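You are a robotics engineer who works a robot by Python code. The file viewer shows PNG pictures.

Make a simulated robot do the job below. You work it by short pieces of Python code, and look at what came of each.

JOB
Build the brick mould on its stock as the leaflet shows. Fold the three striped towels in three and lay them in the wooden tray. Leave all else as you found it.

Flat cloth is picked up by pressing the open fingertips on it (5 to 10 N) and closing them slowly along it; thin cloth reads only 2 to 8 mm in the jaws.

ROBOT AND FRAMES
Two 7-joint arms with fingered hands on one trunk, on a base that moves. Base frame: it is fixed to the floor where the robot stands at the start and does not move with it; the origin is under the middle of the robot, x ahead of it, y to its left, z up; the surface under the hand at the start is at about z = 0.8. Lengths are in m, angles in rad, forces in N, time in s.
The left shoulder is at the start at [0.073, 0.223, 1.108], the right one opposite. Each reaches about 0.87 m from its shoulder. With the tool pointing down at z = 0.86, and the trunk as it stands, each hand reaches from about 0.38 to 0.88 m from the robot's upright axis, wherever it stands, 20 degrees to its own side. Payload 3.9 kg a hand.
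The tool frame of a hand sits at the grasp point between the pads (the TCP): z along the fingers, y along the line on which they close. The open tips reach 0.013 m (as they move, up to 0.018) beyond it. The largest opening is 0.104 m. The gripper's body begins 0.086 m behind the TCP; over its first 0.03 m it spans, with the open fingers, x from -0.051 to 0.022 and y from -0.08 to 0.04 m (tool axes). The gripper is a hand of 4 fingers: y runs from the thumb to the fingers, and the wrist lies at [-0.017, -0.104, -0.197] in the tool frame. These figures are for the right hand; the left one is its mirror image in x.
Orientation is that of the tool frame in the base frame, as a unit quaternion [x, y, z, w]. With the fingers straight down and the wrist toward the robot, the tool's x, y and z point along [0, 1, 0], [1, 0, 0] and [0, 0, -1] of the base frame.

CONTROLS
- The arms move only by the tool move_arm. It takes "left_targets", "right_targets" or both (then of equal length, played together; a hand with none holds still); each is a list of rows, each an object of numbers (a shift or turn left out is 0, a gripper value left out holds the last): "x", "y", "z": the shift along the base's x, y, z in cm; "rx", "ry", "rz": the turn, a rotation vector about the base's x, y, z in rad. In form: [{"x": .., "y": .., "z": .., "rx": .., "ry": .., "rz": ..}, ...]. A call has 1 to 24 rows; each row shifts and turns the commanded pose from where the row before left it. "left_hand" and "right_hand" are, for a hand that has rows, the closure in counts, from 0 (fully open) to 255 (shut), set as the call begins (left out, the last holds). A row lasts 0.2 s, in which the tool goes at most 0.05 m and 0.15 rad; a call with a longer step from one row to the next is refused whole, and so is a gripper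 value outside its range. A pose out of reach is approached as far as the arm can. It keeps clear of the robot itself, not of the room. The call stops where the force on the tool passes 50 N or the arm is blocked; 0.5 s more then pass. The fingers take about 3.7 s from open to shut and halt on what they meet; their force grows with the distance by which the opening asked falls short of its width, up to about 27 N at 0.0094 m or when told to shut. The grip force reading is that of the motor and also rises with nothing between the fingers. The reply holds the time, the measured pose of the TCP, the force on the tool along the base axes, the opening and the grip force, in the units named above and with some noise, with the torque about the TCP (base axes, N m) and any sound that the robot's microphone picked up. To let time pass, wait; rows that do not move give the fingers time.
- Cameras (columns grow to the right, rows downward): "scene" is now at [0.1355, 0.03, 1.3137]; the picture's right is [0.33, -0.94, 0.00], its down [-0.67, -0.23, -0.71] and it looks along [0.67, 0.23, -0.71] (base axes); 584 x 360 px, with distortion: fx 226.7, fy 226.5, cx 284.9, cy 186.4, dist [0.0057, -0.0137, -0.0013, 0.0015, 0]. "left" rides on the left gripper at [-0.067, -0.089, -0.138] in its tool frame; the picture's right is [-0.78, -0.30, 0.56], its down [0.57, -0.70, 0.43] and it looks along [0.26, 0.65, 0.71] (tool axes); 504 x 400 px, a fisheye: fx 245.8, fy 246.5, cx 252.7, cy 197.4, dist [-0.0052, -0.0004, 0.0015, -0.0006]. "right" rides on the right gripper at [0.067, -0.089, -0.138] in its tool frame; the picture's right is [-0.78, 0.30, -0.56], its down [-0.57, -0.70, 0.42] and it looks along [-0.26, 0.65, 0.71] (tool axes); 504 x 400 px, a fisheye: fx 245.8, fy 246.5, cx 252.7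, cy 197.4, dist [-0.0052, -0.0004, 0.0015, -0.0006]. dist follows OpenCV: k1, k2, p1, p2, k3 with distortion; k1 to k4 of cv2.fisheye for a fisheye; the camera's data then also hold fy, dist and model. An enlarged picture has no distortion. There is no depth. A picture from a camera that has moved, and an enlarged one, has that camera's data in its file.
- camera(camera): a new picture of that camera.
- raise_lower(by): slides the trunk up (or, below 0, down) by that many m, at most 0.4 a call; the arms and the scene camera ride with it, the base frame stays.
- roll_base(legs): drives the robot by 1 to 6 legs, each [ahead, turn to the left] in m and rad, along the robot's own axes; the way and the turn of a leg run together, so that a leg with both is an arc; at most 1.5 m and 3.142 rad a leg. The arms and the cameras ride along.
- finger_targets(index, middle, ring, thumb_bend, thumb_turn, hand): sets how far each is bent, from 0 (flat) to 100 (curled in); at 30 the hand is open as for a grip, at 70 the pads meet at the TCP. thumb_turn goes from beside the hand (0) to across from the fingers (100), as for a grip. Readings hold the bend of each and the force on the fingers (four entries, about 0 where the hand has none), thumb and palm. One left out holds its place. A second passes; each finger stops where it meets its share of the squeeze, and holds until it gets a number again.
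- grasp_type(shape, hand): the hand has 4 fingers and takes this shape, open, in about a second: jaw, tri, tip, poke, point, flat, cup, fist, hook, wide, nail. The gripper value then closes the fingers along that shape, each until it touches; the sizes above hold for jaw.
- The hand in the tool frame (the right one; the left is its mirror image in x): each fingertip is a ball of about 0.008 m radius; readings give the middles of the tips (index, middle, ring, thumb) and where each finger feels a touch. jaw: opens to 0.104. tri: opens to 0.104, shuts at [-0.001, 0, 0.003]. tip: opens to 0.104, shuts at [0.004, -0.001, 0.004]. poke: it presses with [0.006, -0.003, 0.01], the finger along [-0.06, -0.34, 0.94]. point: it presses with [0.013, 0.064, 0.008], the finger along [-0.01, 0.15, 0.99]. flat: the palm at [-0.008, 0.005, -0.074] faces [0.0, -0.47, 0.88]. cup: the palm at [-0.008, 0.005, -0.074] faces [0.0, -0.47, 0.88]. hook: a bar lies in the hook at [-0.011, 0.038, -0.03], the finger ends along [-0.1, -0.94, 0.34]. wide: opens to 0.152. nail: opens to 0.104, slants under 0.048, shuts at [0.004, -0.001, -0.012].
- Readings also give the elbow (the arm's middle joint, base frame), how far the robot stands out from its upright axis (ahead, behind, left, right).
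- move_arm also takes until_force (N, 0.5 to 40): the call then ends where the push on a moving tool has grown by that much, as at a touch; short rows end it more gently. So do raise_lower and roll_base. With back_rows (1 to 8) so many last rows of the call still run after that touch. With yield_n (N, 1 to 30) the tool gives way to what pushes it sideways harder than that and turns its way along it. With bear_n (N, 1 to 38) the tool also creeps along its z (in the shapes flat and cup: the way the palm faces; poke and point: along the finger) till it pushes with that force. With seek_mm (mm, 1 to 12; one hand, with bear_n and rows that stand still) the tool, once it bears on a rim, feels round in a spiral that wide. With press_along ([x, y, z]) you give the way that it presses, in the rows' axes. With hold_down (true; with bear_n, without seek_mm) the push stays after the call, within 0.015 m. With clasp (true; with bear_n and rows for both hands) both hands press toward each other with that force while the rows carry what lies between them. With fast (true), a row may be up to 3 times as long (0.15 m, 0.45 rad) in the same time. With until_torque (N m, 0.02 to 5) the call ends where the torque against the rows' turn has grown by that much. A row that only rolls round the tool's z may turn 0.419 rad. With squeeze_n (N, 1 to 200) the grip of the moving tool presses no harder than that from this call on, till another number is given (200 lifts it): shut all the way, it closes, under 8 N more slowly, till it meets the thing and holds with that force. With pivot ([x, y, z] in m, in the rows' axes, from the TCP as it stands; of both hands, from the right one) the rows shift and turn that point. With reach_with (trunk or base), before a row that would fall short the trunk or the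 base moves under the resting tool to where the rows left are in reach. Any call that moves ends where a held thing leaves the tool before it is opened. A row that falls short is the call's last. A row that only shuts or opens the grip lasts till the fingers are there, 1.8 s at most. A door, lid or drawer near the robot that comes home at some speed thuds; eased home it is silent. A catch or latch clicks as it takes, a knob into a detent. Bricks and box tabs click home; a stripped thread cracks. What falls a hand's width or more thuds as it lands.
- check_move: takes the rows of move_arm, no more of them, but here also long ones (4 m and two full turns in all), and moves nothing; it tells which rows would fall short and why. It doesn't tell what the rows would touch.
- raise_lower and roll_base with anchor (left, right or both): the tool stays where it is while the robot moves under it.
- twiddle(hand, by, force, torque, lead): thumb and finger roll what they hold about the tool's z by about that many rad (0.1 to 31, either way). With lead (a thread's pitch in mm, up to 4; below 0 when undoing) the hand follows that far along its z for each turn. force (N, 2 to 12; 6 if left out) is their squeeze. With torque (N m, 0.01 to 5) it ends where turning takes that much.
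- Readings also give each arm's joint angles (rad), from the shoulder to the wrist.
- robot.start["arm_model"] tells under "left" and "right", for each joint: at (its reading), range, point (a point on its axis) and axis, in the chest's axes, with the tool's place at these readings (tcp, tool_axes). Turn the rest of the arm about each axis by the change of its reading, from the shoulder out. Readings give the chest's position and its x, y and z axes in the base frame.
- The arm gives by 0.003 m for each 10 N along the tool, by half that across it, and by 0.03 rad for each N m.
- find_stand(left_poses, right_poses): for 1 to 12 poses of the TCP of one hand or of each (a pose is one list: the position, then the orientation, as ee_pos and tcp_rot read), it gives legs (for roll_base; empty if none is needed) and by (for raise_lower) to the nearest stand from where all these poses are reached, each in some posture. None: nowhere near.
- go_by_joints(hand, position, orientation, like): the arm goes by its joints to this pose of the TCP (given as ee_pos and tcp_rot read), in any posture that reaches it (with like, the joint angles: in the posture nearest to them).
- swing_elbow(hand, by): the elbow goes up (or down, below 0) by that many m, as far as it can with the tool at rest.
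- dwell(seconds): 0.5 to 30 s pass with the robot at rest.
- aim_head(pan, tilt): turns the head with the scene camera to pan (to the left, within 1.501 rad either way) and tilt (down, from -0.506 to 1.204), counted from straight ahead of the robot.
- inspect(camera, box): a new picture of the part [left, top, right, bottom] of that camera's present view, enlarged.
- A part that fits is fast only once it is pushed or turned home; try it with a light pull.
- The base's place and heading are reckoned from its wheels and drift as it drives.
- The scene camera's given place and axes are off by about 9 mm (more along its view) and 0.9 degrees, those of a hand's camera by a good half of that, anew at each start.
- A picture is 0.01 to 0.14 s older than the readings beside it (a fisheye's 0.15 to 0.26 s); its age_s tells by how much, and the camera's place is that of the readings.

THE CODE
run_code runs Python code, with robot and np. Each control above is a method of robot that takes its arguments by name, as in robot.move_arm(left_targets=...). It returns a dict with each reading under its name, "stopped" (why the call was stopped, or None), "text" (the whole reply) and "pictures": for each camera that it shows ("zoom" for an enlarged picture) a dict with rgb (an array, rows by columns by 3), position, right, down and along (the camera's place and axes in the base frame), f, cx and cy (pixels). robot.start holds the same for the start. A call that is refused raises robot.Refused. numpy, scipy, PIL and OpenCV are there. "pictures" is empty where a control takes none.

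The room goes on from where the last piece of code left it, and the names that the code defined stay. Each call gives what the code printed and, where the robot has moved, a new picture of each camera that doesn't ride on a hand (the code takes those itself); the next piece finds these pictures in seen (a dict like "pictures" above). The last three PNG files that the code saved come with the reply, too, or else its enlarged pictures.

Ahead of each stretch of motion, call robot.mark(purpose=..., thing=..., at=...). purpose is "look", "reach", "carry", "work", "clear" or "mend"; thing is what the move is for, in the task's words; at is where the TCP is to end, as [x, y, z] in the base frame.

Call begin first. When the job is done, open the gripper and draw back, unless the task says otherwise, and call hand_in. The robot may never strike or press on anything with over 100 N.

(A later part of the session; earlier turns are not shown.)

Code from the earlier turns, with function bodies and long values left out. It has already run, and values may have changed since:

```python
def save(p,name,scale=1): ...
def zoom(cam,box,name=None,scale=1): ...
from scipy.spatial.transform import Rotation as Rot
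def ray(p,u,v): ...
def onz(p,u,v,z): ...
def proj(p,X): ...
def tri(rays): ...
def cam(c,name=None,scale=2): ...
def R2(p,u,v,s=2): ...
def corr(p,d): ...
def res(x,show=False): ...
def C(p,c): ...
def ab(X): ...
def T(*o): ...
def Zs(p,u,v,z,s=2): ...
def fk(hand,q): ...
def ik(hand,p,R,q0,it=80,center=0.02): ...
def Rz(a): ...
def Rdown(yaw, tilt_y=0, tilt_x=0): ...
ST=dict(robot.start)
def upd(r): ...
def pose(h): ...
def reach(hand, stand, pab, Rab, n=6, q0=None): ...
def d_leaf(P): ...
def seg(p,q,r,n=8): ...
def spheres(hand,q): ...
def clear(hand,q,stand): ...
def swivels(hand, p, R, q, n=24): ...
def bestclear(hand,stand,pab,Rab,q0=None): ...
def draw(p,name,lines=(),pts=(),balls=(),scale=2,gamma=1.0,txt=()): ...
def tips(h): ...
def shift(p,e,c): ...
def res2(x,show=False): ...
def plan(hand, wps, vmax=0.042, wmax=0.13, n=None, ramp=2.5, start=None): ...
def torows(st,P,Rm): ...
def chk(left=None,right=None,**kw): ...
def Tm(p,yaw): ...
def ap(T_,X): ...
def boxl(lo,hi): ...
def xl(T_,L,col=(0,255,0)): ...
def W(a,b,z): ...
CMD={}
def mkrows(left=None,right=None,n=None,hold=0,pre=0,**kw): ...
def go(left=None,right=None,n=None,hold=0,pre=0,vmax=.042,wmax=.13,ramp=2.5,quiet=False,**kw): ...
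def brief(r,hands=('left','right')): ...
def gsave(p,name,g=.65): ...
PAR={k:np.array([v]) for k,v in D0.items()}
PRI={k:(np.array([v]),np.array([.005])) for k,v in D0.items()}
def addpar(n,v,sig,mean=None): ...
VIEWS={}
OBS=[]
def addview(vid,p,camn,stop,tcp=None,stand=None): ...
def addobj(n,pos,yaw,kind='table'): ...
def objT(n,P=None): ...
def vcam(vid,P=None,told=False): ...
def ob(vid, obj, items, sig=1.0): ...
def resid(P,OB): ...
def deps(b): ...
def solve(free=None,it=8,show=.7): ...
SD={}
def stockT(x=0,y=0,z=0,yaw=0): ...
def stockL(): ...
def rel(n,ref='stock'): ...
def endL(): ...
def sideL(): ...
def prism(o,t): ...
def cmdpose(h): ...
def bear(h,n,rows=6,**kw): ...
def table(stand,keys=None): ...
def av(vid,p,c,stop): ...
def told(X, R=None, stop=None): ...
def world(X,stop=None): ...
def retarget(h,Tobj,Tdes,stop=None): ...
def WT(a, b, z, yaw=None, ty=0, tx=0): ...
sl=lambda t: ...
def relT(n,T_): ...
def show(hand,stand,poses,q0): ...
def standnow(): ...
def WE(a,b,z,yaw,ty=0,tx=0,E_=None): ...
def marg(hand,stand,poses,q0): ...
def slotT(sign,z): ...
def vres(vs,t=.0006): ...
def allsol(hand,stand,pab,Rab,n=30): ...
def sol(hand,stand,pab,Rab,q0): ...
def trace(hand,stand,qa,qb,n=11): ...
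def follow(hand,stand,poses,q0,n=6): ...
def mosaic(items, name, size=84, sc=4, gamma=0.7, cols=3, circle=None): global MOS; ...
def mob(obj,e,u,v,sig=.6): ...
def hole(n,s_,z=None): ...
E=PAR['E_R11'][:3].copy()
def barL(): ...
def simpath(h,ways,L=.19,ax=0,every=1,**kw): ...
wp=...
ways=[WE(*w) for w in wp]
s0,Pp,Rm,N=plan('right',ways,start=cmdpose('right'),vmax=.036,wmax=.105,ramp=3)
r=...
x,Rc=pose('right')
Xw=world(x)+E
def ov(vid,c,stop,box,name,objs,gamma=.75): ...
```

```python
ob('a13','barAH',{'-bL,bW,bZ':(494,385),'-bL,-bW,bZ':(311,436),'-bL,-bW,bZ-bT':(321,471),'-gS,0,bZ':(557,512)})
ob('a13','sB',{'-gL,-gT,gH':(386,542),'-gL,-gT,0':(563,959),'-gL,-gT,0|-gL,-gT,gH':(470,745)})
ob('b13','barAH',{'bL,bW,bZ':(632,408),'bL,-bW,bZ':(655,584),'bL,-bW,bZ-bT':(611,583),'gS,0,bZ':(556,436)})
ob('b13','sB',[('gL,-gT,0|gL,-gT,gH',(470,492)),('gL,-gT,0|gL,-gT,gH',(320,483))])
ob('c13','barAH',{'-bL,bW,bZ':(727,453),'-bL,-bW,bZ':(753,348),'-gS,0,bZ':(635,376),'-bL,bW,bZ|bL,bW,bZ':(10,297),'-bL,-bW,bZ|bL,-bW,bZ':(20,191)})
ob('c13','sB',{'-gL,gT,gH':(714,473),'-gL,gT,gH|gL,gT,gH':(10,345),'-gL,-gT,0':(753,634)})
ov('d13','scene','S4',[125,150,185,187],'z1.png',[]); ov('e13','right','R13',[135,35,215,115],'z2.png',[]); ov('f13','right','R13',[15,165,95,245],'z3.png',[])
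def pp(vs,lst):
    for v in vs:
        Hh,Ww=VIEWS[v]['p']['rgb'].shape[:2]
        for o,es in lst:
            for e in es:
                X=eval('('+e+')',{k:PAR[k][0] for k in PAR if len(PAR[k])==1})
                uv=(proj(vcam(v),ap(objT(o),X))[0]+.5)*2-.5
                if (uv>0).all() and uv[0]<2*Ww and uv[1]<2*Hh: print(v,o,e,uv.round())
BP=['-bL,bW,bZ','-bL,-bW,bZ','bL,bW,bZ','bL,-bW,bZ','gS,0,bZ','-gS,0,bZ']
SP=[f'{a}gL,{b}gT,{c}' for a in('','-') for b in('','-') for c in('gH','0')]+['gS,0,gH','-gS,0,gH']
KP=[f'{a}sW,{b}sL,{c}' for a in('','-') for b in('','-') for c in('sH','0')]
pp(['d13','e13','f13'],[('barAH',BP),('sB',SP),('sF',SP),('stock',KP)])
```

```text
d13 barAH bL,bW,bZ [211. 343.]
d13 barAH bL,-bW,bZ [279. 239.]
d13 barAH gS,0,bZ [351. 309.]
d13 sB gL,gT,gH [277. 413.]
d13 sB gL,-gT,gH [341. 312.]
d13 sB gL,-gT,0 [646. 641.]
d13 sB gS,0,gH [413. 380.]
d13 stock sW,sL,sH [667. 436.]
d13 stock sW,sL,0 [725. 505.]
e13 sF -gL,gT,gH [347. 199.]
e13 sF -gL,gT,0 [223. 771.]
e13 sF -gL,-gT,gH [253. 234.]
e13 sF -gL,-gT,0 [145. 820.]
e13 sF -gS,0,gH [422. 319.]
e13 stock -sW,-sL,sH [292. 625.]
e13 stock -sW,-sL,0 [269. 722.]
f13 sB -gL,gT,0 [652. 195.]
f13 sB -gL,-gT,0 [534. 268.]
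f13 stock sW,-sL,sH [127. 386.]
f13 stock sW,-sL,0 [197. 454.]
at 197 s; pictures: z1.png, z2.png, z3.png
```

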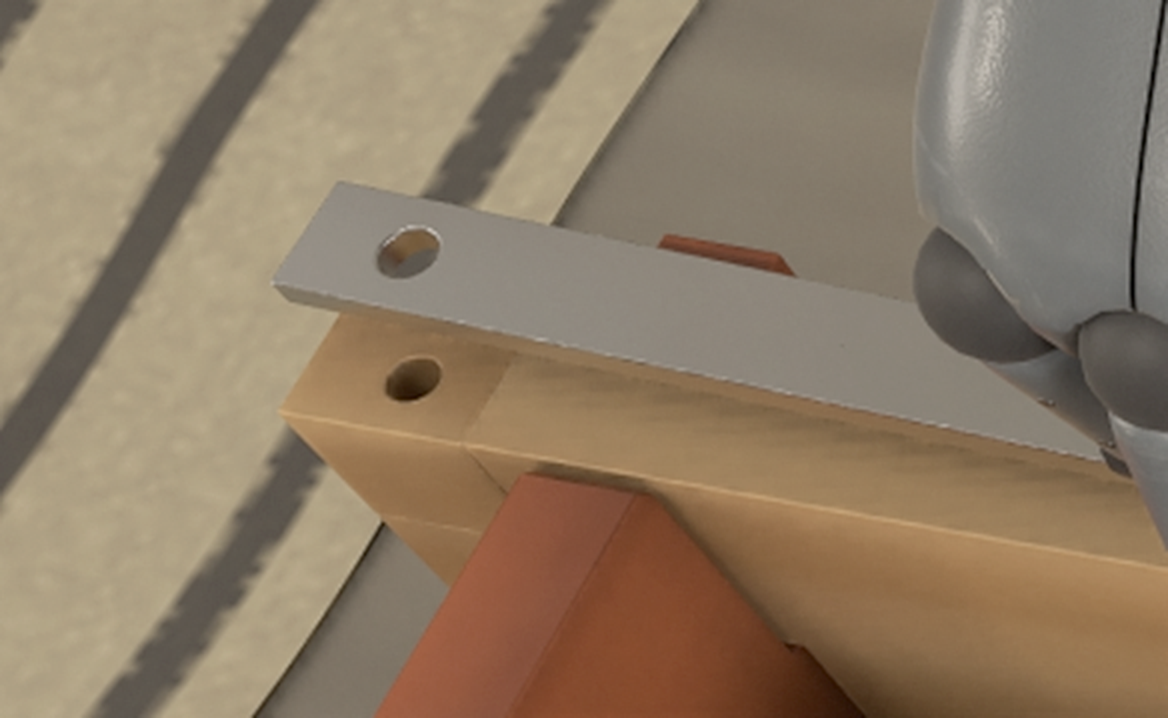

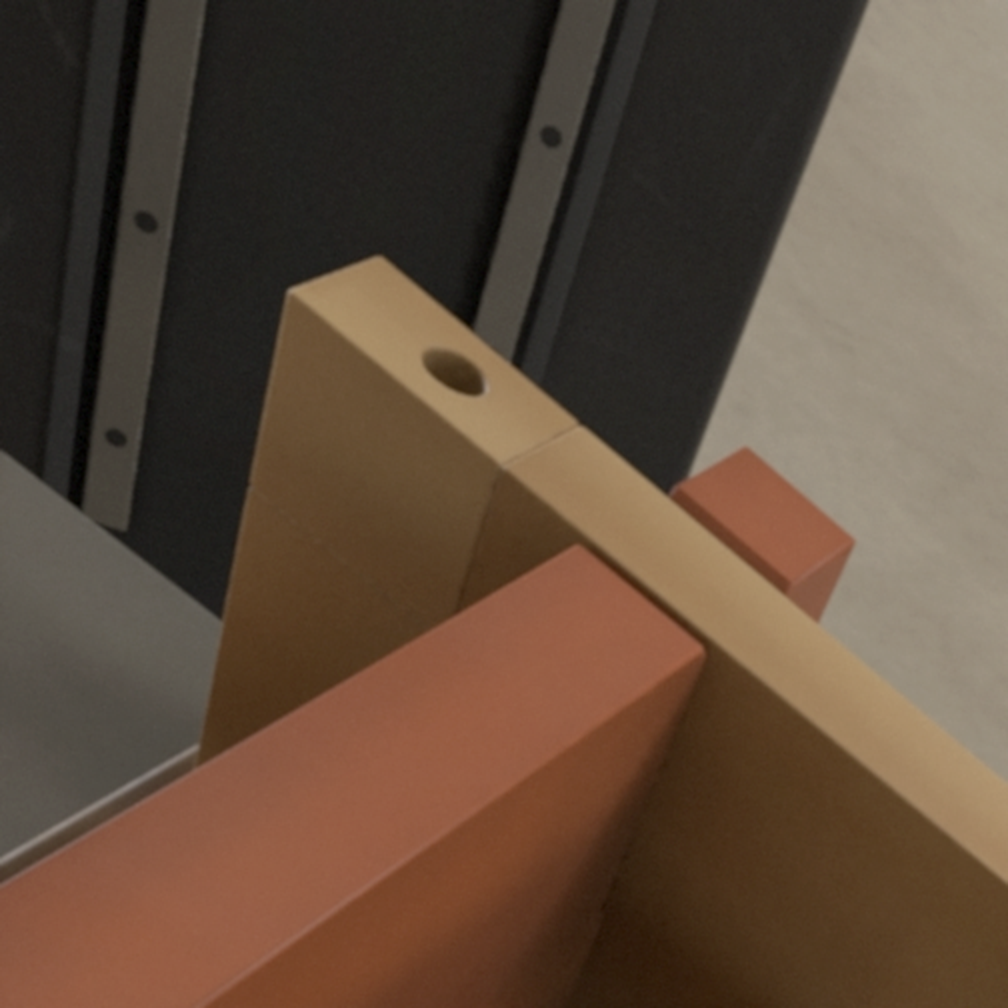

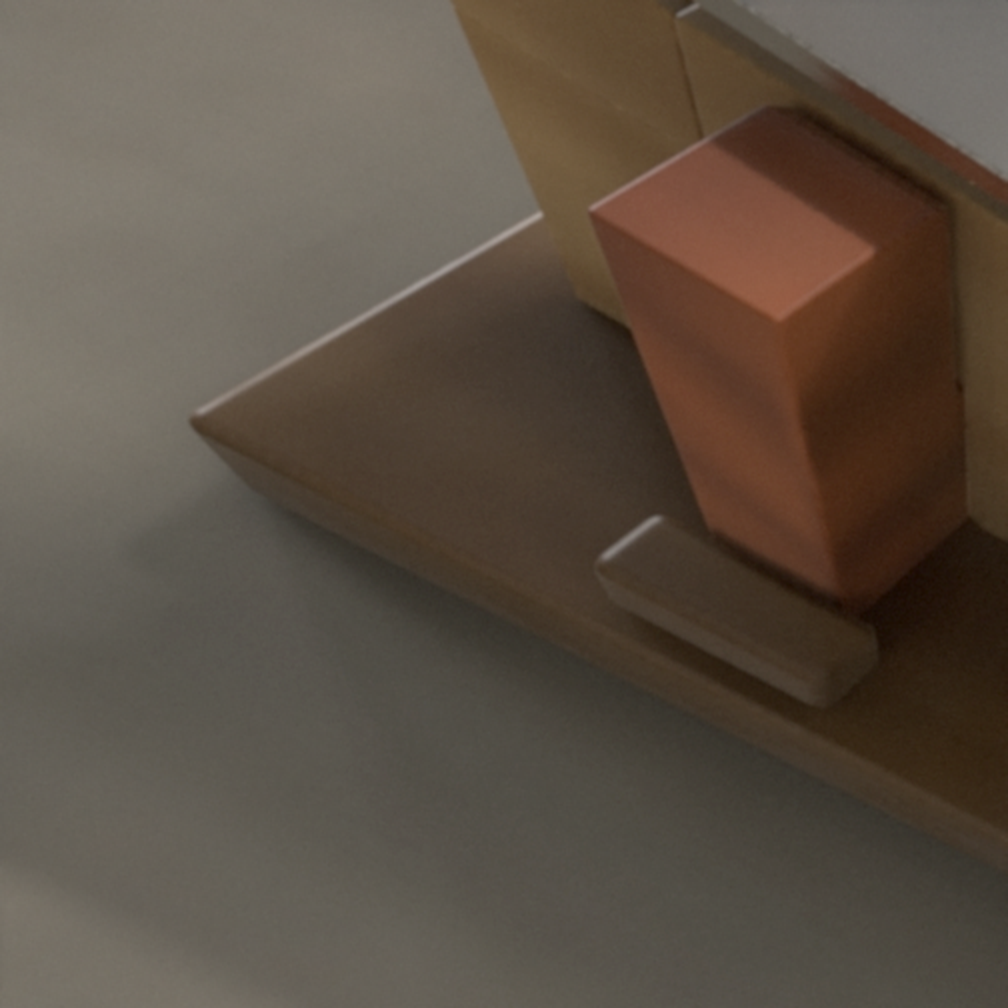

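```python
ob('d13','barAH',{'bL,bW,bZ':(273,283),'bL,-bW,bZ':(337,181),'gS,0,bZ':(408,251),'bL,bW,bZ-bT':(290,302),'-bL,bW,bZ|bL,bW,bZ':(1090,458),'-bL,-bW,bZ|bL,-bW,bZ':(905,299)})
ob('d13','sB',{'gL,gT,gH':(279,412),'gS,0,gH':(413,379),'-gL,gT,gH|gL,gT,gH':(1160,568)})
ob('e13','sF',{'-gL,gT,gH':(381,254),'-gL,-gT,gH':(289,291),'-gS,0,gH':(454,371),'-gL,gT,gH|gL,gT,gH':(1000,787),'-gL,-gT,gH|gL,-gT,gH':(1000,877)})
ob('f13','stock',{'sW,-sL,sH':(190,418)},1.5); ob('f13','sB',{'-gL,-gT,0':(578,297)})
solve(free=['O_barAH','E_R13','bT','bL','bW'])
print(PAR['E_R13'].round(4),SD['O_barAH'].round(4),PAR['bT'],PAR['bL'],PAR['bW'])
def barrel(n,side):
    t,R=objT(side)
    for s_ in(1,-1):
        X=ap(objT(n),[s_*PAR['gS'][0],0,PAR['bZ'][0]-PAR['bT'][0]]); print(s_,'hole offset mm (along,across,gap)',((R.T@(X-t)-[s_*PAR['gS'][0],0,PAR['gH'][0]])*1000).round(1))
    print(rel(n,side))
barrel('barAH','sB')
```

```text
n 40 rms mm 0.56 [('c13', 'barAH', '-bL,bW,bZ', np.float64(1.2)), ('c13', 'barAH', '-bL,-bW,bZ', np.float64(1.6)), ('c13', 'barAH', '-gS,0,bZ', np.float64(1.6)), ('d13', 'barAH', 'bL,bW,bZ', np.float64(0.8)), ('e13', 'sF', '-gL,gT,gH|gL,gT,gH', np.float64(0.9))]
[ 0.0017 -0.0042  0.0013 -0.0073  0.0044  0.0007] [0.0003 0.0002 0.0002 0.0157 0.0013 0.0007] [0.0048] [0.1888] [0.0089]
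1 hole offset mm (along,across,gap) [-4.1 -9.4 13.3]
-1 hole offset mm (along,across,gap) [-3.9  0.3  6.1]
(array([-3.8, -5. , 85.2]), array([-1.61, -1.19, -1.89]))
at 197 s; pictures: none, as the robot has not moved
```

```python
EP=[f'{a}eL,{b}eT,eH' for a in('','-') for b in('','-')]
pp(['a13','b13','c13','d13','e13','f13'],[('eL2',EP),('eR2',EP)])
print(PRI['E_R13'],PRI['E_S4'],PRI['M_right'])
r0,dist=resid(PAR,OBS[-40:])
for b,d in zip(OBS[-40:],dist): print(b['v'],b['o'],b['e'],round(d*1000,2))
```

```text
a13 eR2 eL,eT,eH [741. 986.]
a13 eR2 eL,-eT,eH [576. 890.]
b13 eL2 eL,eT,eH [302. 586.]
b13 eL2 eL,-eT,eH [194. 523.]
c13 eR2 eL,eT,eH [403. 190.]
c13 eR2 eL,-eT,eH [512. 209.]
d13 eL2 eL,eT,eH [663. 233.]
d13 eL2 eL,-eT,eH [776. 252.]
e13 eR2 -eL,eT,eH [856. 538.]
e13 eR2 -eL,-eT,eH [747. 443.]
f13 eR2 eL,eT,eH [781. 332.]
f13 eR2 eL,-eT,eH [594. 223.]
(array([0., 0., 0., 0., 0., 0.]), array([0.0025, 0.0025, 0.0025, 0.005 , 0.005 , 0.005 ])) (array([0., 0., 0., 0., 0., 0.]), array([0.001, 0.001, 0.001, 0.002, 0.002, 0.002])) (array([0., 0., 0., 0., 0., 0.]), array([0.003, 0.003, 0.005, 0.006, 0.006, 0.006]))
n7 barA -bL,-bW,bZ-bT 0.11
n7 barA -bL,-bW,bZ|bL,-bW,bZ 0.0
n7 barA -bL,-bW,bZ-bT|bL,-bW,bZ-bT 0.41
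a13 barAH -bL,bW,bZ 0.26
a13 barAH -bL,-bW,bZ 0.11
a13 barAH -bL,-bW,bZ-bT 0.5
a13 barAH -gS,0,bZ 0.22
a13 sB -gL,-gT,gH 0.62
a13 sB -gL,-gT,0 0.55
a13 sB -gL,-gT,0|-gL,-gT,gH 0.13
b13 barAH bL,bW,bZ 0.11
b13 barAH bL,-bW,bZ 0.51
b13 barAH bL,-bW,bZ-bT 0.37
b13 barAH gS,0,bZ 0.1
b13 sB gL,-gT,0|gL,-gT,gH 0.42
b13 sB gL,-gT,0|gL,-gT,gH 0.67
c13 barAH -bL,bW,bZ 1.19
c13 barAH -bL,-bW,bZ 1.62
c13 barAH -gS,0,bZ 1.61
c13 barAH -bL,bW,bZ|bL,bW,bZ 0.04
c13 barAH -bL,-bW,bZ|bL,-bW,bZ 0.24
c13 sB -gL,gT,gH 0.17
c13 sB -gL,gT,gH|gL,gT,gH 0.64
c13 sB -gL,-gT,0 0.16
d13 barAH bL,bW,bZ 0.76
d13 barAH bL,-bW,bZ 0.28
d13 barAH gS,0,bZ 0.65
d13 barAH bL,bW,bZ-bT 0.59
d13 barAH -bL,bW,bZ|bL,bW,bZ 0.23
d13 barAH -bL,-bW,bZ|bL,-bW,bZ 0.18
d13 sB gL,gT,gH 0.33
d13 sB gS,0,gH 0.18
d13 sB -gL,gT,gH|gL,gT,gH 0.15
e13 sF -gL,gT,gH 0.2
e13 sF -gL,-gT,gH 0.01
e13 sF -gS,0,gH 0.1
e13 sF -gL,gT,gH|gL,gT,gH 0.89
e13 sF -gL,-gT,gH|gL,-gT,gH 0.25
f13 stock sW,-sL,sH 0.46
f13 sB -gL,-gT,0 0.08
at 197 s; pictures: none, as the robot has not moved
```

```python
ob('a13','eR2',{'eL,eT,eH':(741,977),'eL,-eT,eH':(572,879)}); ob('b13','eL2',{'eL,eT,eH':(311,584),'eL,-eT,eH':(203,518)})
ob('c13','eR2',{'eL,eT,eH':(405,191),'eL,-eT,eH':(516,209)}); ob('d13','eL2',{'eL,eT,eH':(665,234),'eL,-eT,eH':(780,254)})
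ob('e13','eR2',{'-eL,eT,eH':(854,542),'-eL,-eT,eH':(746,447)})
solve(free=['O_barAH','E_R13','bT','bL','bW','O_sB','O_sF','O_eL2','O_eR2','E_S4','M_right'])
print(PAR['E_R13'].round(4),PAR['M_right'].round(4),PAR['bT'],PAR['bL'],PAR['bW'])
barrel('barAH','sB')
x,Rc=pose('right'); Tb=objT('barAH'); Xw=world(x,'R13'); Rw=Rz(PAR['B_3'][2])@Rc
print('bar in tool',(Rw.T@(ap(Tb,[0,0,PAR['bZ'][0]-.0024])-Xw)).round(4))
```

```text
n 258 rms mm 0.49 [('pr', 'tool', '0.443108,-0.051234,1.036276', np.float64(1.5)), ('r_bars', 's1', '-gL,gT,0', np.float64(0.9)), ('r_bars', 's1', '-gL,gT,gH', np.float64(0.7)), ('c1', 'stock', 'tO,-t1,tH', np.float64(0.8)), ('c2', 'e2H', '-eL,eT,0', np.float64(1.7)), ('d2', 'e2J', '-eL,eT,0', np.float64(1.0)), ('e1v', 's1', 'gS,0,gH', np.float64(1.1)), ('e1v', 's1', 'gL,gT,0', np.float64(0.9)), ('e1v', 'eRgt', 'eL,eT,eH', np.float64(1.2)), ('e1v', 'stock', '0,-dS,dH', np.float64(1.1)), ('f1', 'eLft', 'eL,eT,eH', np.float64(0.9)), ('g1', 'eLft', '-eL,-eT,0', np.float64(0.8)), ('K3', 'eL2', '-eL,-eT,eH', np.float64(0.7)), ('K3', 'eL2', 'eO,-eT,eD', np.float64(0.9)), ('K3', 'eL2', 'eI,-eT,eD', np.float64(1.0)), ('K3', 'eR2', 'eI,-eT,eD', np.float64(1.7)), ('k1', 'eL2', 'eL,eT,eH', np.float64(1.8)), ('k2', 's2H', '-gL,gT,0', np.float64(0.7)), ('k2', 'eR2', 'eO,-eT,eD', np.float64(1.4)), ('k1s', 'stock', 'sW,-sL,sH', np.float64(0.8)), ('k1s', 'eR2', '-eL,eT,eH', np.float64(0.8)), ('k4s', 'stock', 'pW,pL,pH', np.float64(1.1)), ('m0', 'sB', '-gL,-gT,gH', np.float64(0.8)), ('m0', 'sF', '-gL,-gT,gH', np.float64(1.0)), ('m0', 'stock', '0,-sy,sZ', np.float64(0.9)), ('c13', 'barAH', '-bL,bW,bZ', np.float64(1.1)), ('c13', 'barAH', '-bL,-bW,bZ', np.float64(1.5)), ('c13', 'barAH', '-gS,0,bZ', np.float64(1.4)), ('e13', 'sF', '-gL,gT,gH|gL,gT,gH', np.float64(0.9)),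 ('f13', 'stock', 'sW,-sL,sH', np.float64(0.9))]
[ 0.0021 -0.0037  0.0007 -0.0101  0.0094  0.001 ] [ 0.0052 -0.0044  0.0047 -0.0145 -0.0041  0.0076] [0.0049] [0.1889] [0.0089]
1 hole offset mm (along,across,gap) [-4.1 -9.3 12.8]
-1 hole offset mm (along,across,gap) [-3.9  0.1  5.8]
(array([-3.7, -5. , 84.8]), array([-1.56, -1.15, -1.56]))
bar in tool [ 0.0007 -0.0017  0.0049]
at 197 s; pictures: none, as the robot has not moved
```

```python
def localise(vids,s=.003):
    fr=[]
    for v in vids:
        V=VIEWS[v]; base=V.get('stop0',V['stop']); V['stop0']=base; n=base+'_'+v
        addpar('E_'+n,PAR['E_'+base].copy(),[1e-5]*3+[s]*3); V['stop']=n; fr.append('E_'+n)
    return fr
fr=localise(['a13','b13','c13','d13'])
solve(free=['O_barAH']+fr,show=.4); barrel('barAH','sB')
for k in fr: print(k,(PAR[k]-PRI[k][0]).round(4)[3:])
```

```text
n 38 rms mm 0.44 [('a13', 'barAH', '-bL,-bW,bZ-bT', np.float64(0.6)), ('a13', 'sB', '-gL,-gT,0', np.float64(0.6)), ('b13', 'barAH', 'bL,-bW,bZ', np.float64(0.4)), ('c13', 'barAH', '-bL,bW,bZ', np.float64(0.7)), ('c13', 'barAH', '-bL,-bW,bZ', np.float64(1.1)), ('c13', 'barAH', '-gS,0,bZ', np.float64(1.0)), ('c13', 'sB', '-gL,gT,gH', np.float64(0.5)), ('c13', 'sB', '-gL,gT,gH|gL,gT,gH', np.float64(0.6)), ('c13', 'sB', '-gL,-gT,0', np.float64(0.6)), ('d13', 'barAH', 'bL,bW,bZ', np.float64(0.4)), ('d13', 'barAH', 'gS,0,bZ', np.float64(0.5)), ('d13', 'barAH', 'bL,bW,bZ-bT', np.float64(0.4)), ('d13', 'sB', 'gS,0,gH', np.float64(0.5)), ('c13', 'eR2', 'eL,-eT,eH', np.float64(0.6)), ('d13', 'eL2', 'eL,-eT,eH', np.float64(0.5))]
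1 hole offset mm (along,across,gap) [-3.9 -9.2 12.7]
-1 hole offset mm (along,across,gap) [-3.7  0.1  5.9]
(array([-3.5, -4.9, 84.8]), array([-1.53, -1.12, -1.55]))
E_R13_a13 [ 0.0006 -0.0001 -0.0005]
E_R13_b13 [-0.0002  0.0022 -0.0001]
E_S4_c13 [-0.0008 -0.0007  0.0012]
E_S4_d13 [-0.0003 -0.0005  0.0012]
at 197 s; pictures: none, as the robot has not moved
```

```python
def barT(side,gap):
    t,R=objT(side); return (t+R@np.array([0,0,PAR['gH'][0]+gap-(PAR['bZ'][0]-PAR['bT'][0])]),R)
def noroll(n,side):
    # the strip's pose with its (badly measured) roll taken out, about its mid line
    t,R=objT(n); Rs=objT(side)[1]; e=Rot.from_matrix(Rs.T@R).as_euler('ZYX'); R2_=Rs@Rot.from_euler('ZYX',[e[0],e[1],0]).as_matrix()
    m=np.array([0,0,PAR['bZ'][0]]); return (t+R@m-R2_@m,R2_)
Tn=noroll('barAH','sB'); Tn=(Tn[0]+.0003*objT('sB')[1][:,0],Tn[1])
tg=retarget('right',Tn,barT('sB',.004)); print(tg[0]-cmdpose('right')[0])
r=go(right=[tg],n=4,hold=1)
Td=barT('sB',.004); addobj('barAJ',Td[0],101.9,'free'); addpar('E_R14',PAR['E_R13'].copy(),[.0005]*3+[.003]*3)
ov('a14','right','R14',[25,80,105,160],'z1.png',[]); ov('b14','right','R14',[330,295,400,365],'z2.png',[]); 
pp(['a14','b14'],[('barAJ',BP),('sB',SP)])
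ov('c14','scene','S4',[235,168,303,210],'z3.png',[]); pp(['c14'],[('barAJ',BP),('sB',SP)])
```

```text
[-0.0052  0.0024 -0.0054]
t 197.8 stopped: None
  right pos [0.5197, 0.3816, 0.9232] F [-0.4, -0.6, 0.9] M [-0.26, -0.02, 0.11] open 0.0126 grip 11.9 ff [4.8, 14.2, 0.0, 0.0, 13.2, 0.1]
  > right_touch: [[0.008, 0.0068, 0.0038], [-0.012, 0.0061, 0.007], -, [0.0002, -0.0116, 0.003]]
a14 barAJ -bL,bW,bZ [517. 397.]
a14 barAJ -bL,-bW,bZ [338. 449.]
a14 barAJ -gS,0,bZ [577. 521.]
a14 sB -gL,gT,gH [535. 459.]
a14 sB -gL,gT,0 [661. 878.]
a14 sB -gL,-gT,gH [368. 513.]
a14 sB -gL,-gT,0 [556. 939.]
a14 sB -gS,0,gH [595. 579.]
b14 barAJ bL,bW,bZ [602. 409.]
b14 barAJ bL,-bW,bZ [619. 587.]
b14 barAJ gS,0,bZ [523. 436.]
b14 sB gL,gT,gH [529. 410.]
b14 sB gL,-gT,gH [541. 581.]
b14 sB gS,0,gH [448. 434.]
c14 barAJ -bL,bW,bZ [705. 443.]
c14 barAJ -bL,-bW,bZ [731. 340.]
c14 barAJ -gS,0,bZ [615. 373.]
c14 sB -gL,gT,gH [708. 473.]
c14 sB -gL,-gT,gH [733. 371.]
c14 sB -gL,-gT,0 [748. 632.]
c14 sB -gS,0,gH [618. 403.]
at 198 s; pictures: scene, z1.png, z2.png, z3.png
```

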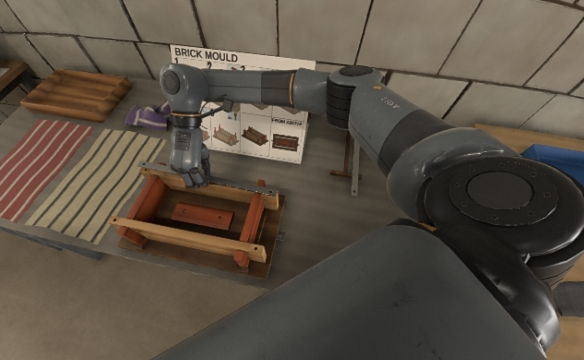

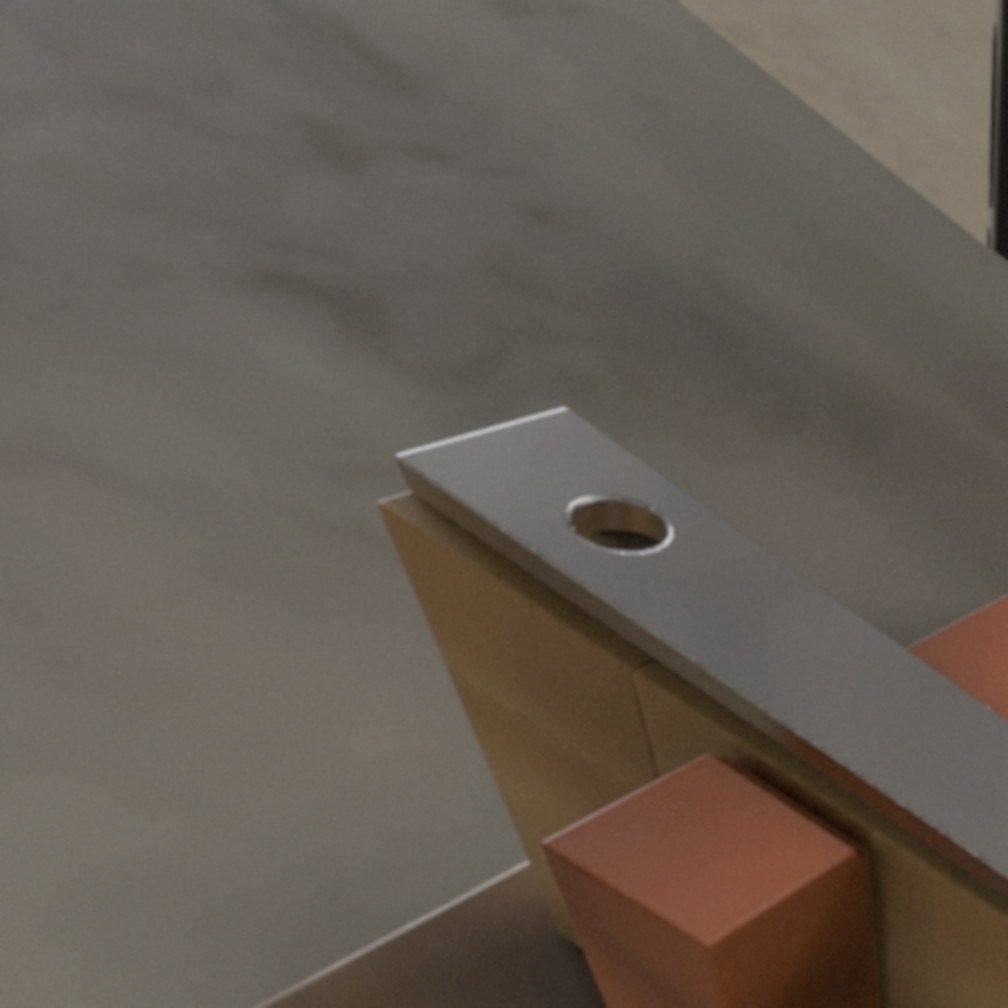

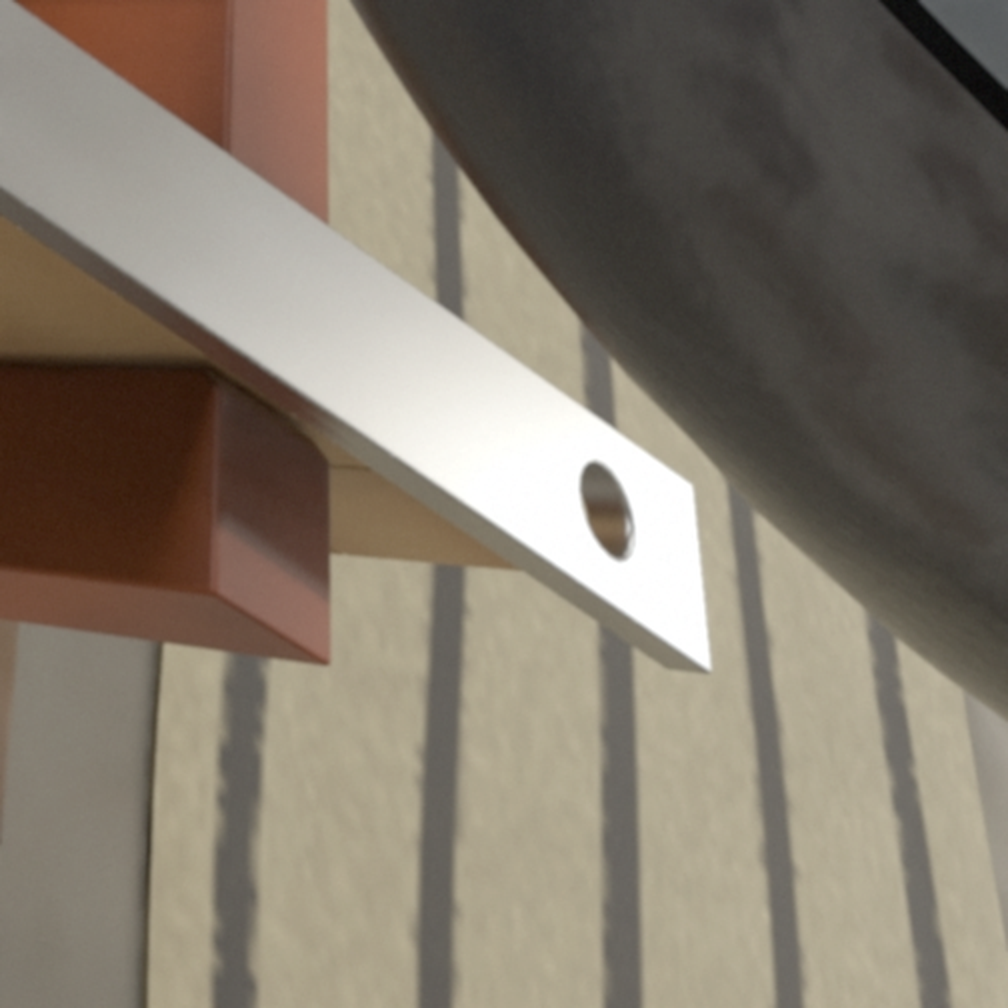

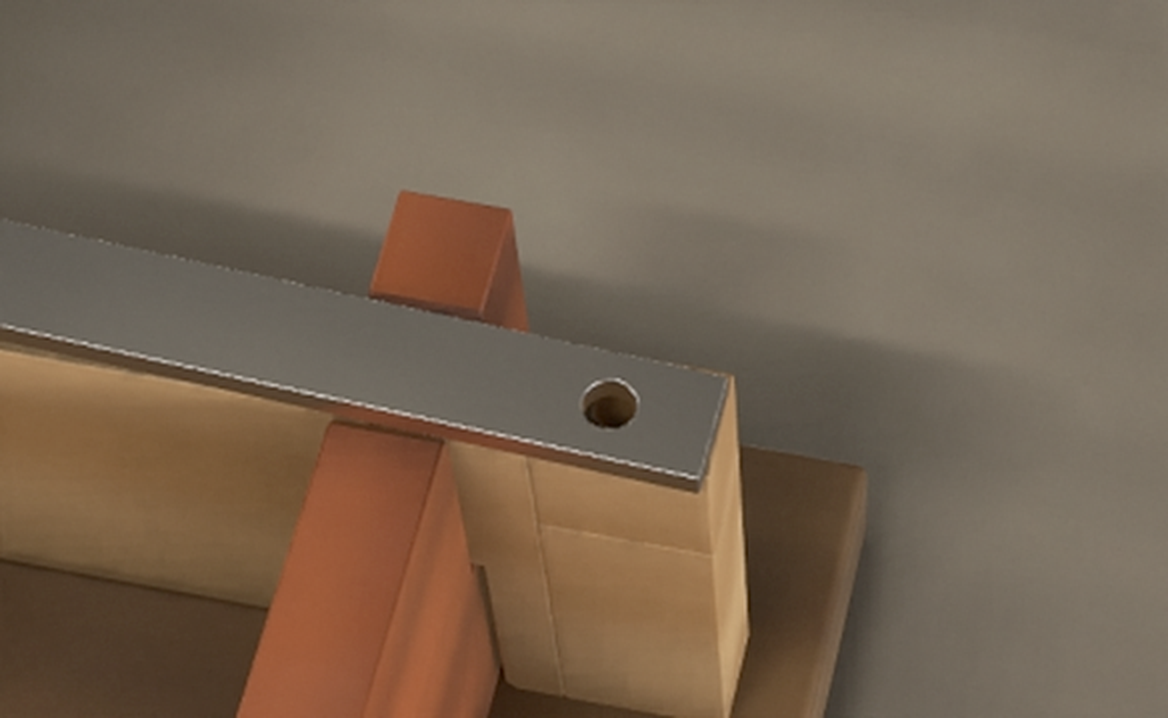

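```python
ob('a14','barAJ',{'-bL,bW,bZ':(567,406),'-bL,-bW,bZ':(396,455),'-gS,0,bZ':(620,524)})
ob('a14','sB',{'-gL,-gT,gH':(378,502),'-gL,-gT,0':(560,929)}); ob('a14','eR2',{'eL,eT,eH':(709,947),'eL,-eT,eH':(542,846)})
ob('b14','barAJ',{'bL,bW,bZ':(693,484),'bL,-bW,bZ':(713,672),'bL,-bW,bZ-bT':(669,668),'gS,0,bZ':(607,510)})
ob('b14','sB',[('gL,-gT,0|gL,-gT,gH',(520,570)),('gL,-gT,0|gL,-gT,gH',(335,554))]); ob('b14','eL2',{'eL,eT,eH':(330,665),'eL,-eT,eH':(215,592)})
ob('c14','barAJ',{'-bL,bW,bZ':(701,479),'-bL,-bW,bZ':(728,375),'-gS,0,bZ':(610,403),'-bL,bW,bZ|bL,bW,bZ':(10,326),'-bL,-bW,bZ|bL,-bW,bZ':(20,221)})
ob('c14','sB',{'-gL,-gT,gH':(735,374),'-gL,-gT,0':(749,634)}); ob('c14','eR2',{'eL,eT,eH':(401,190),'eL,-eT,eH':(512,209)})
ov('d14','scene','S4',[125,150,185,187],'z1.png',[]); ov('g14','scene','S4',[165,150,235,194],'z2.png',[]); ov('h14','right','R14',[190,190,300,300],'z3.png',[])
print(ST['right_fingertips'],ST['right_touch'])
```

```text
[[0.0083, 0.0121, 0.0038], [-0.0107, 0.0104, 0.0034], [-0.0303, -0.0036, -0.0655], [0.0003, -0.0176, 0.003]] [[0.008, 0.0068, 0.0038], [-0.012, 0.0061, 0.007], None, [0.0002, -0.0116, 0.003]]
at 198 s; pictures: z1.png, z2.png, z3.png
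```

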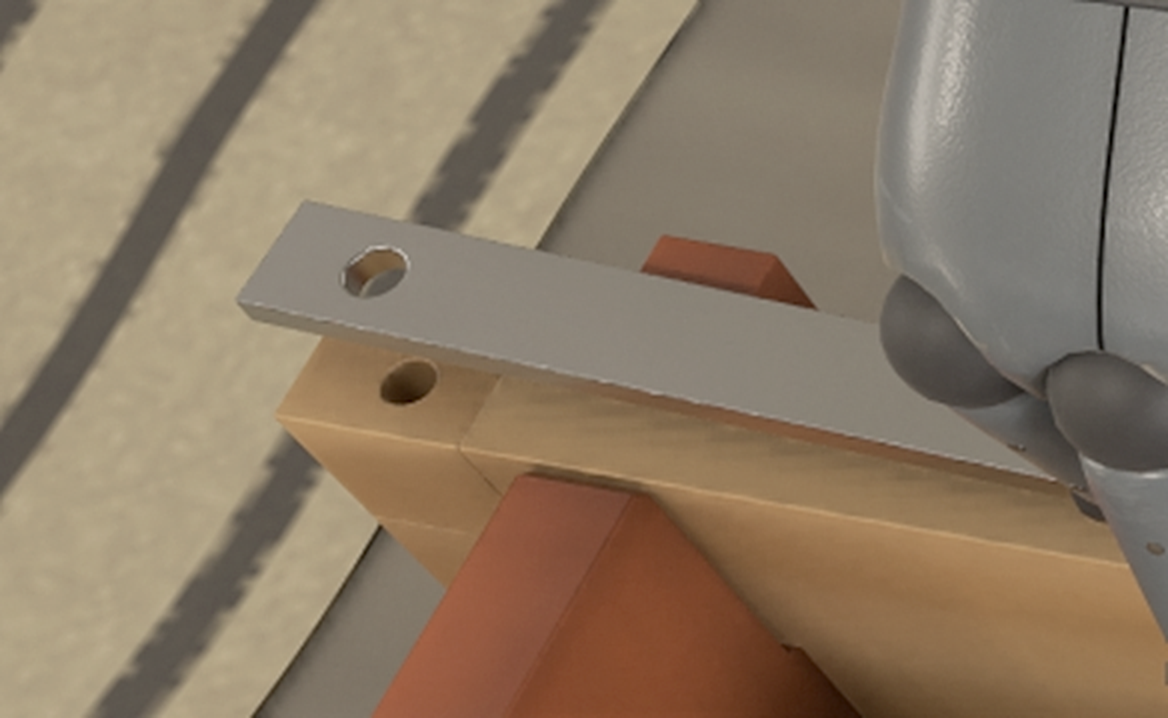

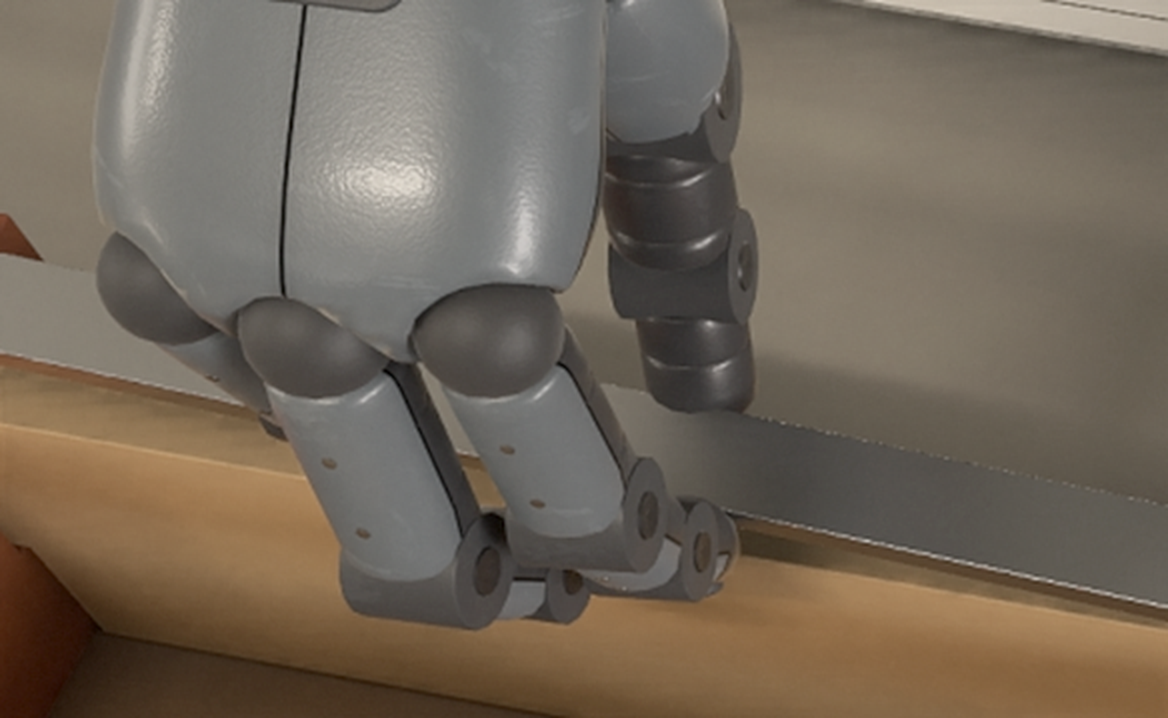

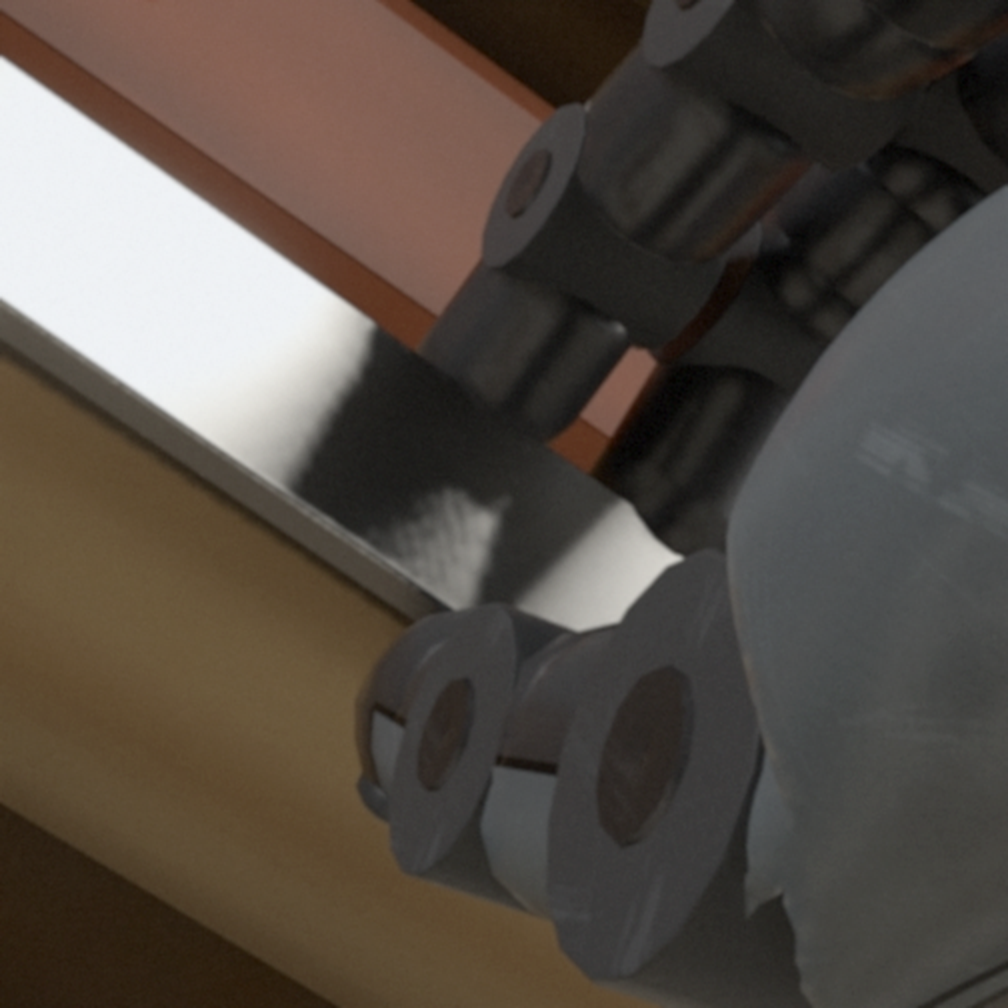

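```python
ob('d14','barAJ',{'bL,bW,bZ':(236,300),'bL,-bW,bZ':(302,199),'gS,0,bZ':(374,271),'bL,bW,bZ-bT':(252,318),'-bL,bW,bZ|bL,bW,bZ':(1020,470),'-bL,-bW,bZ|bL,-bW,bZ':(870,322)})
ob('d14','sB',{'gL,gT,gH':(275,414),'gS,0,gH':(408,381),'-gL,gT,gH|gL,gT,gH':(1120,564)})
solve(free=['O_barAJ','E_R14'],show=.6); barrel('barAJ','sB'); print(PAR['E_R14'].round(4))
x,Rc=pose('right'); Tb=objT('barAJ'); Xw=world(x,'R14'); Rw=Rz(PAR['B_3'][2])@Rot.from_rotvec(PAR['E_R14'][3:]).as_matrix()@Rc
print('bar in tool',(Rw.T@(ap(Tb,[0,0,PAR['bZ'][0]-.0024])-Xw)).round(4),(Rw.T@Tb[1][:,0]).round(3))
t,R=objT('sB')
for f in ST['right_fingertips']: print('tip rel. board top',((R.T@(Xw+Rw@np.array(f)-t)-[0,0,PAR['gH'][0]])*1000).round(1))
print((cmdpose('right')[0]-x).round(4), Rot.from_matrix(cmdpose('right')[1]@Rc.T).as_rotvec().round(4))
```

```text
n 26 rms mm 0.28 []
1 hole offset mm (along,across,gap) [-0.1 -6.8 12. ]
-1 hole offset mm (along,across,gap) [0.2 3.2 0.7]
(array([ 0.5, -1.9, 81.9]), array([-1.66, -1.86, -0.37]))
[ 0.0027 -0.0038 -0.0002 -0.008   0.0063  0.0016]
bar in tool [-0.0007 -0.0024  0.0042] [-0.996 -0.071 -0.05 ]
tip rel. board top [-9.6 12.3  9.5]
tip rel. board top [ 9.4 11.4  9.6]
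tip rel. board top [30.8 -2.4 78. ]
tip rel. board top [ -0.4 -17.    9.9]
[0. 0. 0.] [0. 0. 0.]
at 198 s; pictures: none, as the robot has not moved
```

```python
print(CMD['right'][0],pose('right')[0], Rot.from_matrix(CMD['right'][1]@pose('right')[1].T).as_rotvec().round(4))
```

```text
[0.5189 0.3823 0.9206] [0.5197 0.3816 0.9232] [-0.0078 -0.0029 -0.0024]
at 198 s; pictures: none, as the robot has not moved
```

```python
def retm(h,Tobj,Tdes):
    # like retarget, but from the measured pose
    x,Rc=pose(h); To=told(Tobj[0],Tobj[1]); Td=told(Tdes[0],Tdes[1]); dR=Td[1]@To[1].T
    return Td[0]+dR@(x-To[0]),dR@Rc
CMD['right_touch']=True
tg=retm('right',noroll('barAJ','sB'),barT('sB',.0068)); print(tg[0]-pose('right')[0])
r=go(right=[tg],n=3,hold=1); CMD.pop('right_touch')
print(ST['right_fingertips'])
Td=barT('sB',.0068); addobj('barAK',Td[0],101.9,'free'); addpar('E_R15',PAR['E_R14'].copy(),[.0005]*3+[.003]*3)
def ends(tag,stop,bar,side,name='m.png',hand=True):
    T_=objT(bar); Z=PAR['bZ'][0]
    it=[(tag+'r','scene','S4',ap(T_,[-.181,0,Z-.003])),(tag+'l','scene','S4',ap(T_,[.181,0,Z-.003]))]
    if hand: it+=[(tag+'R','right',stop,ap(T_,[-.181,0,Z-.003])),(tag+'L','right',stop,ap(T_,[.181,0,Z-.003]))]
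    mosaic(it,name,size=168,sc=3,cols=2)
ends('k15','R15','barAK','sB')
```

```text
[-0.0018 -0.0004  0.0003]
t 198.8 stopped: None
  right pos [0.5179, 0.3813, 0.9241] F [-1.6, 1.3, -5.0] M [-0.31, -0.05, 0.11] open 0.0122 grip 12.4 ff [5.2, 6.3, 0.0, 0.1, 11.5, 0.1]
  > right_touch: [[0.0078, 0.0075, 0.0041], [-0.0111, 0.0056, 0.004], -, [-0.0006, -0.0106, 0.0031]]
[[0.0082, 0.0135, 0.0037], [-0.0105, 0.0114, 0.0037], [-0.0303, -0.0036, -0.0655], [0.0001, -0.0164, 0.0034]]
at 199 s; pictures: scene, m.png
```

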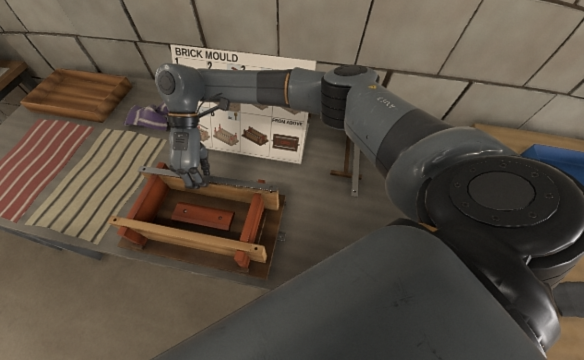

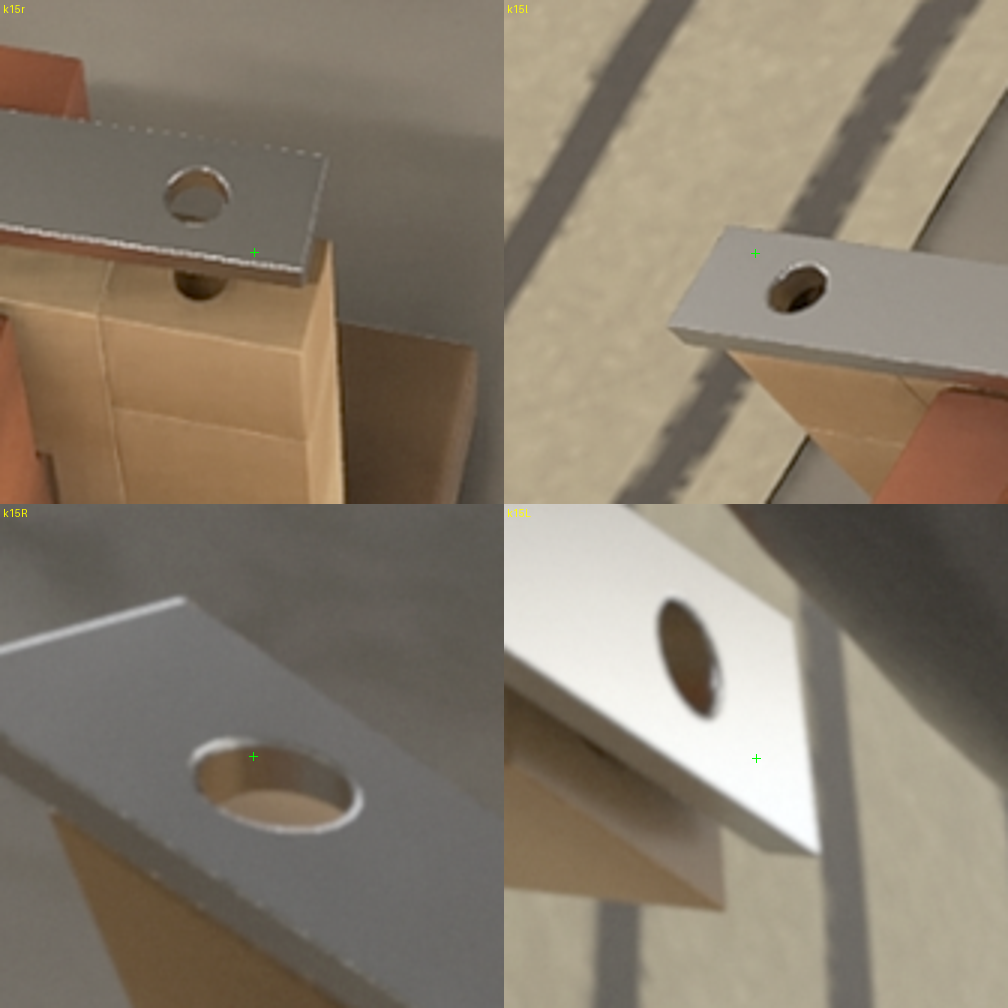

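```python
for o,e,u,v in [('barAK','-gS,0,bZ',197,195),('barAK','-bL,bW,bZ',303,270),('barAK','-bL,-bW,bZ',328,155),('sB','-gL,gT,gH',301,351),('sB','-gL,-gT,gH',331,240),
 ('barAK','gS,0,bZ',798,287),('barAK','bL,bW,bZ',668,326),('barAK','bL,-bW,bZ',725,227),('sB','gL,gT,0|gL,gT,gH',760,386),
 ('barAK','-gS,0,bZ',276,785),('barAK','-bL,bW,bZ',183,597),('sB','-gL,-gT,gH',50,818),
 ('barAK','gS,0,bZ',690,658),('barAK','bL,-bW,bZ',821,856),('barAK','bL,bW,bZ',793,620),('sB','gL,-gT,gH',725,912)]: mob(o,e,u,v)
solve(free=['O_barAK','E_R15'],show=.5); barrel('barAK','sB')
x,Rc=pose('right'); Tb=objT('barAK'); Xw=world(x,'R15'); Rw=Rz(PAR['B_3'][2])@Rot.from_rotvec(PAR['E_R15'][3:]).as_matrix()@Rc
print('bar in tool',(Rw.T@(ap(Tb,[0,0,PAR['bZ'][0]-.0024])-Xw)).round(4),(Rw.T@Tb[1][:,0]).round(3))
```

```text
n 13 rms mm 0.39 [('k15l', 'barAK', 'gS,0,bZ', np.float64(0.7)), ('k15l', 'barAK', 'bL,bW,bZ', np.float64(0.8)), ('k15l', 'barAK', 'bL,-bW,bZ', np.float64(0.5))]
1 hole offset mm (along,across,gap) [-0.   4.2  3.1]
-1 hole offset mm (along,across,gap) [ 0.1 -4.   9.8]
(array([-0.2,  0. , 82. ]), array([ 1.36,  1.09, -0.36]))
bar in tool [-0.0008 -0.0025  0.0048] [-0.998 -0.047 -0.03 ]
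at 199 s; pictures: none, as the robot has not moved
```

```python
tg=retarget('right',noroll('barAK','sB'),barT('sB',.0063)); print(tg[0]-cmdpose('right')[0])
r=go(right=[tg],n=2,hold=1)
r=upd(robot.move_arm(right_targets=[dict(x=0.)],right_hand=185)); brief(r,['right'])
Td=barT('sB',0); addobj('barA1',Td[0],101.9,'flat'); PRI['O_barA1'][1][2]=.0002; addpar('E_R16',PAR['E_R15'].copy(),[.0005]*3+[.003]*3)
ends('k16','R16','barA1','sB')
```

```text
[ 0.0003 -0.     -0.0001]
t 199.5 stopped: None
  right pos [0.5188, 0.3807, 0.9239] F [-1.8, 1.3, -4.9] M [-0.29, -0.08, 0.12] open 0.0122 grip 12.3 ff [4.8, 6.6, 0.1, 0.0, 11.5, 0.0]
  > right_touch: [[0.0079, 0.0062, 0.0035], [-0.0115, 0.0066, 0.0042], -, [0.0002, -0.0108, 0.0026]]
t 200.8 stopped: None
  right pos [0.518, 0.3809, 0.9236] F [-1.6, 1.5, -2.5] M [-0.33, -0.06, 0.12] open 0.0274 grip 0.1 ff [0.0, 0.1, 0.0, 0.0, 0.1, 0.0]
  > right_mean force: [-1.66, 1.33, -3.33]
at 201 s; pictures: scene, m.png
```

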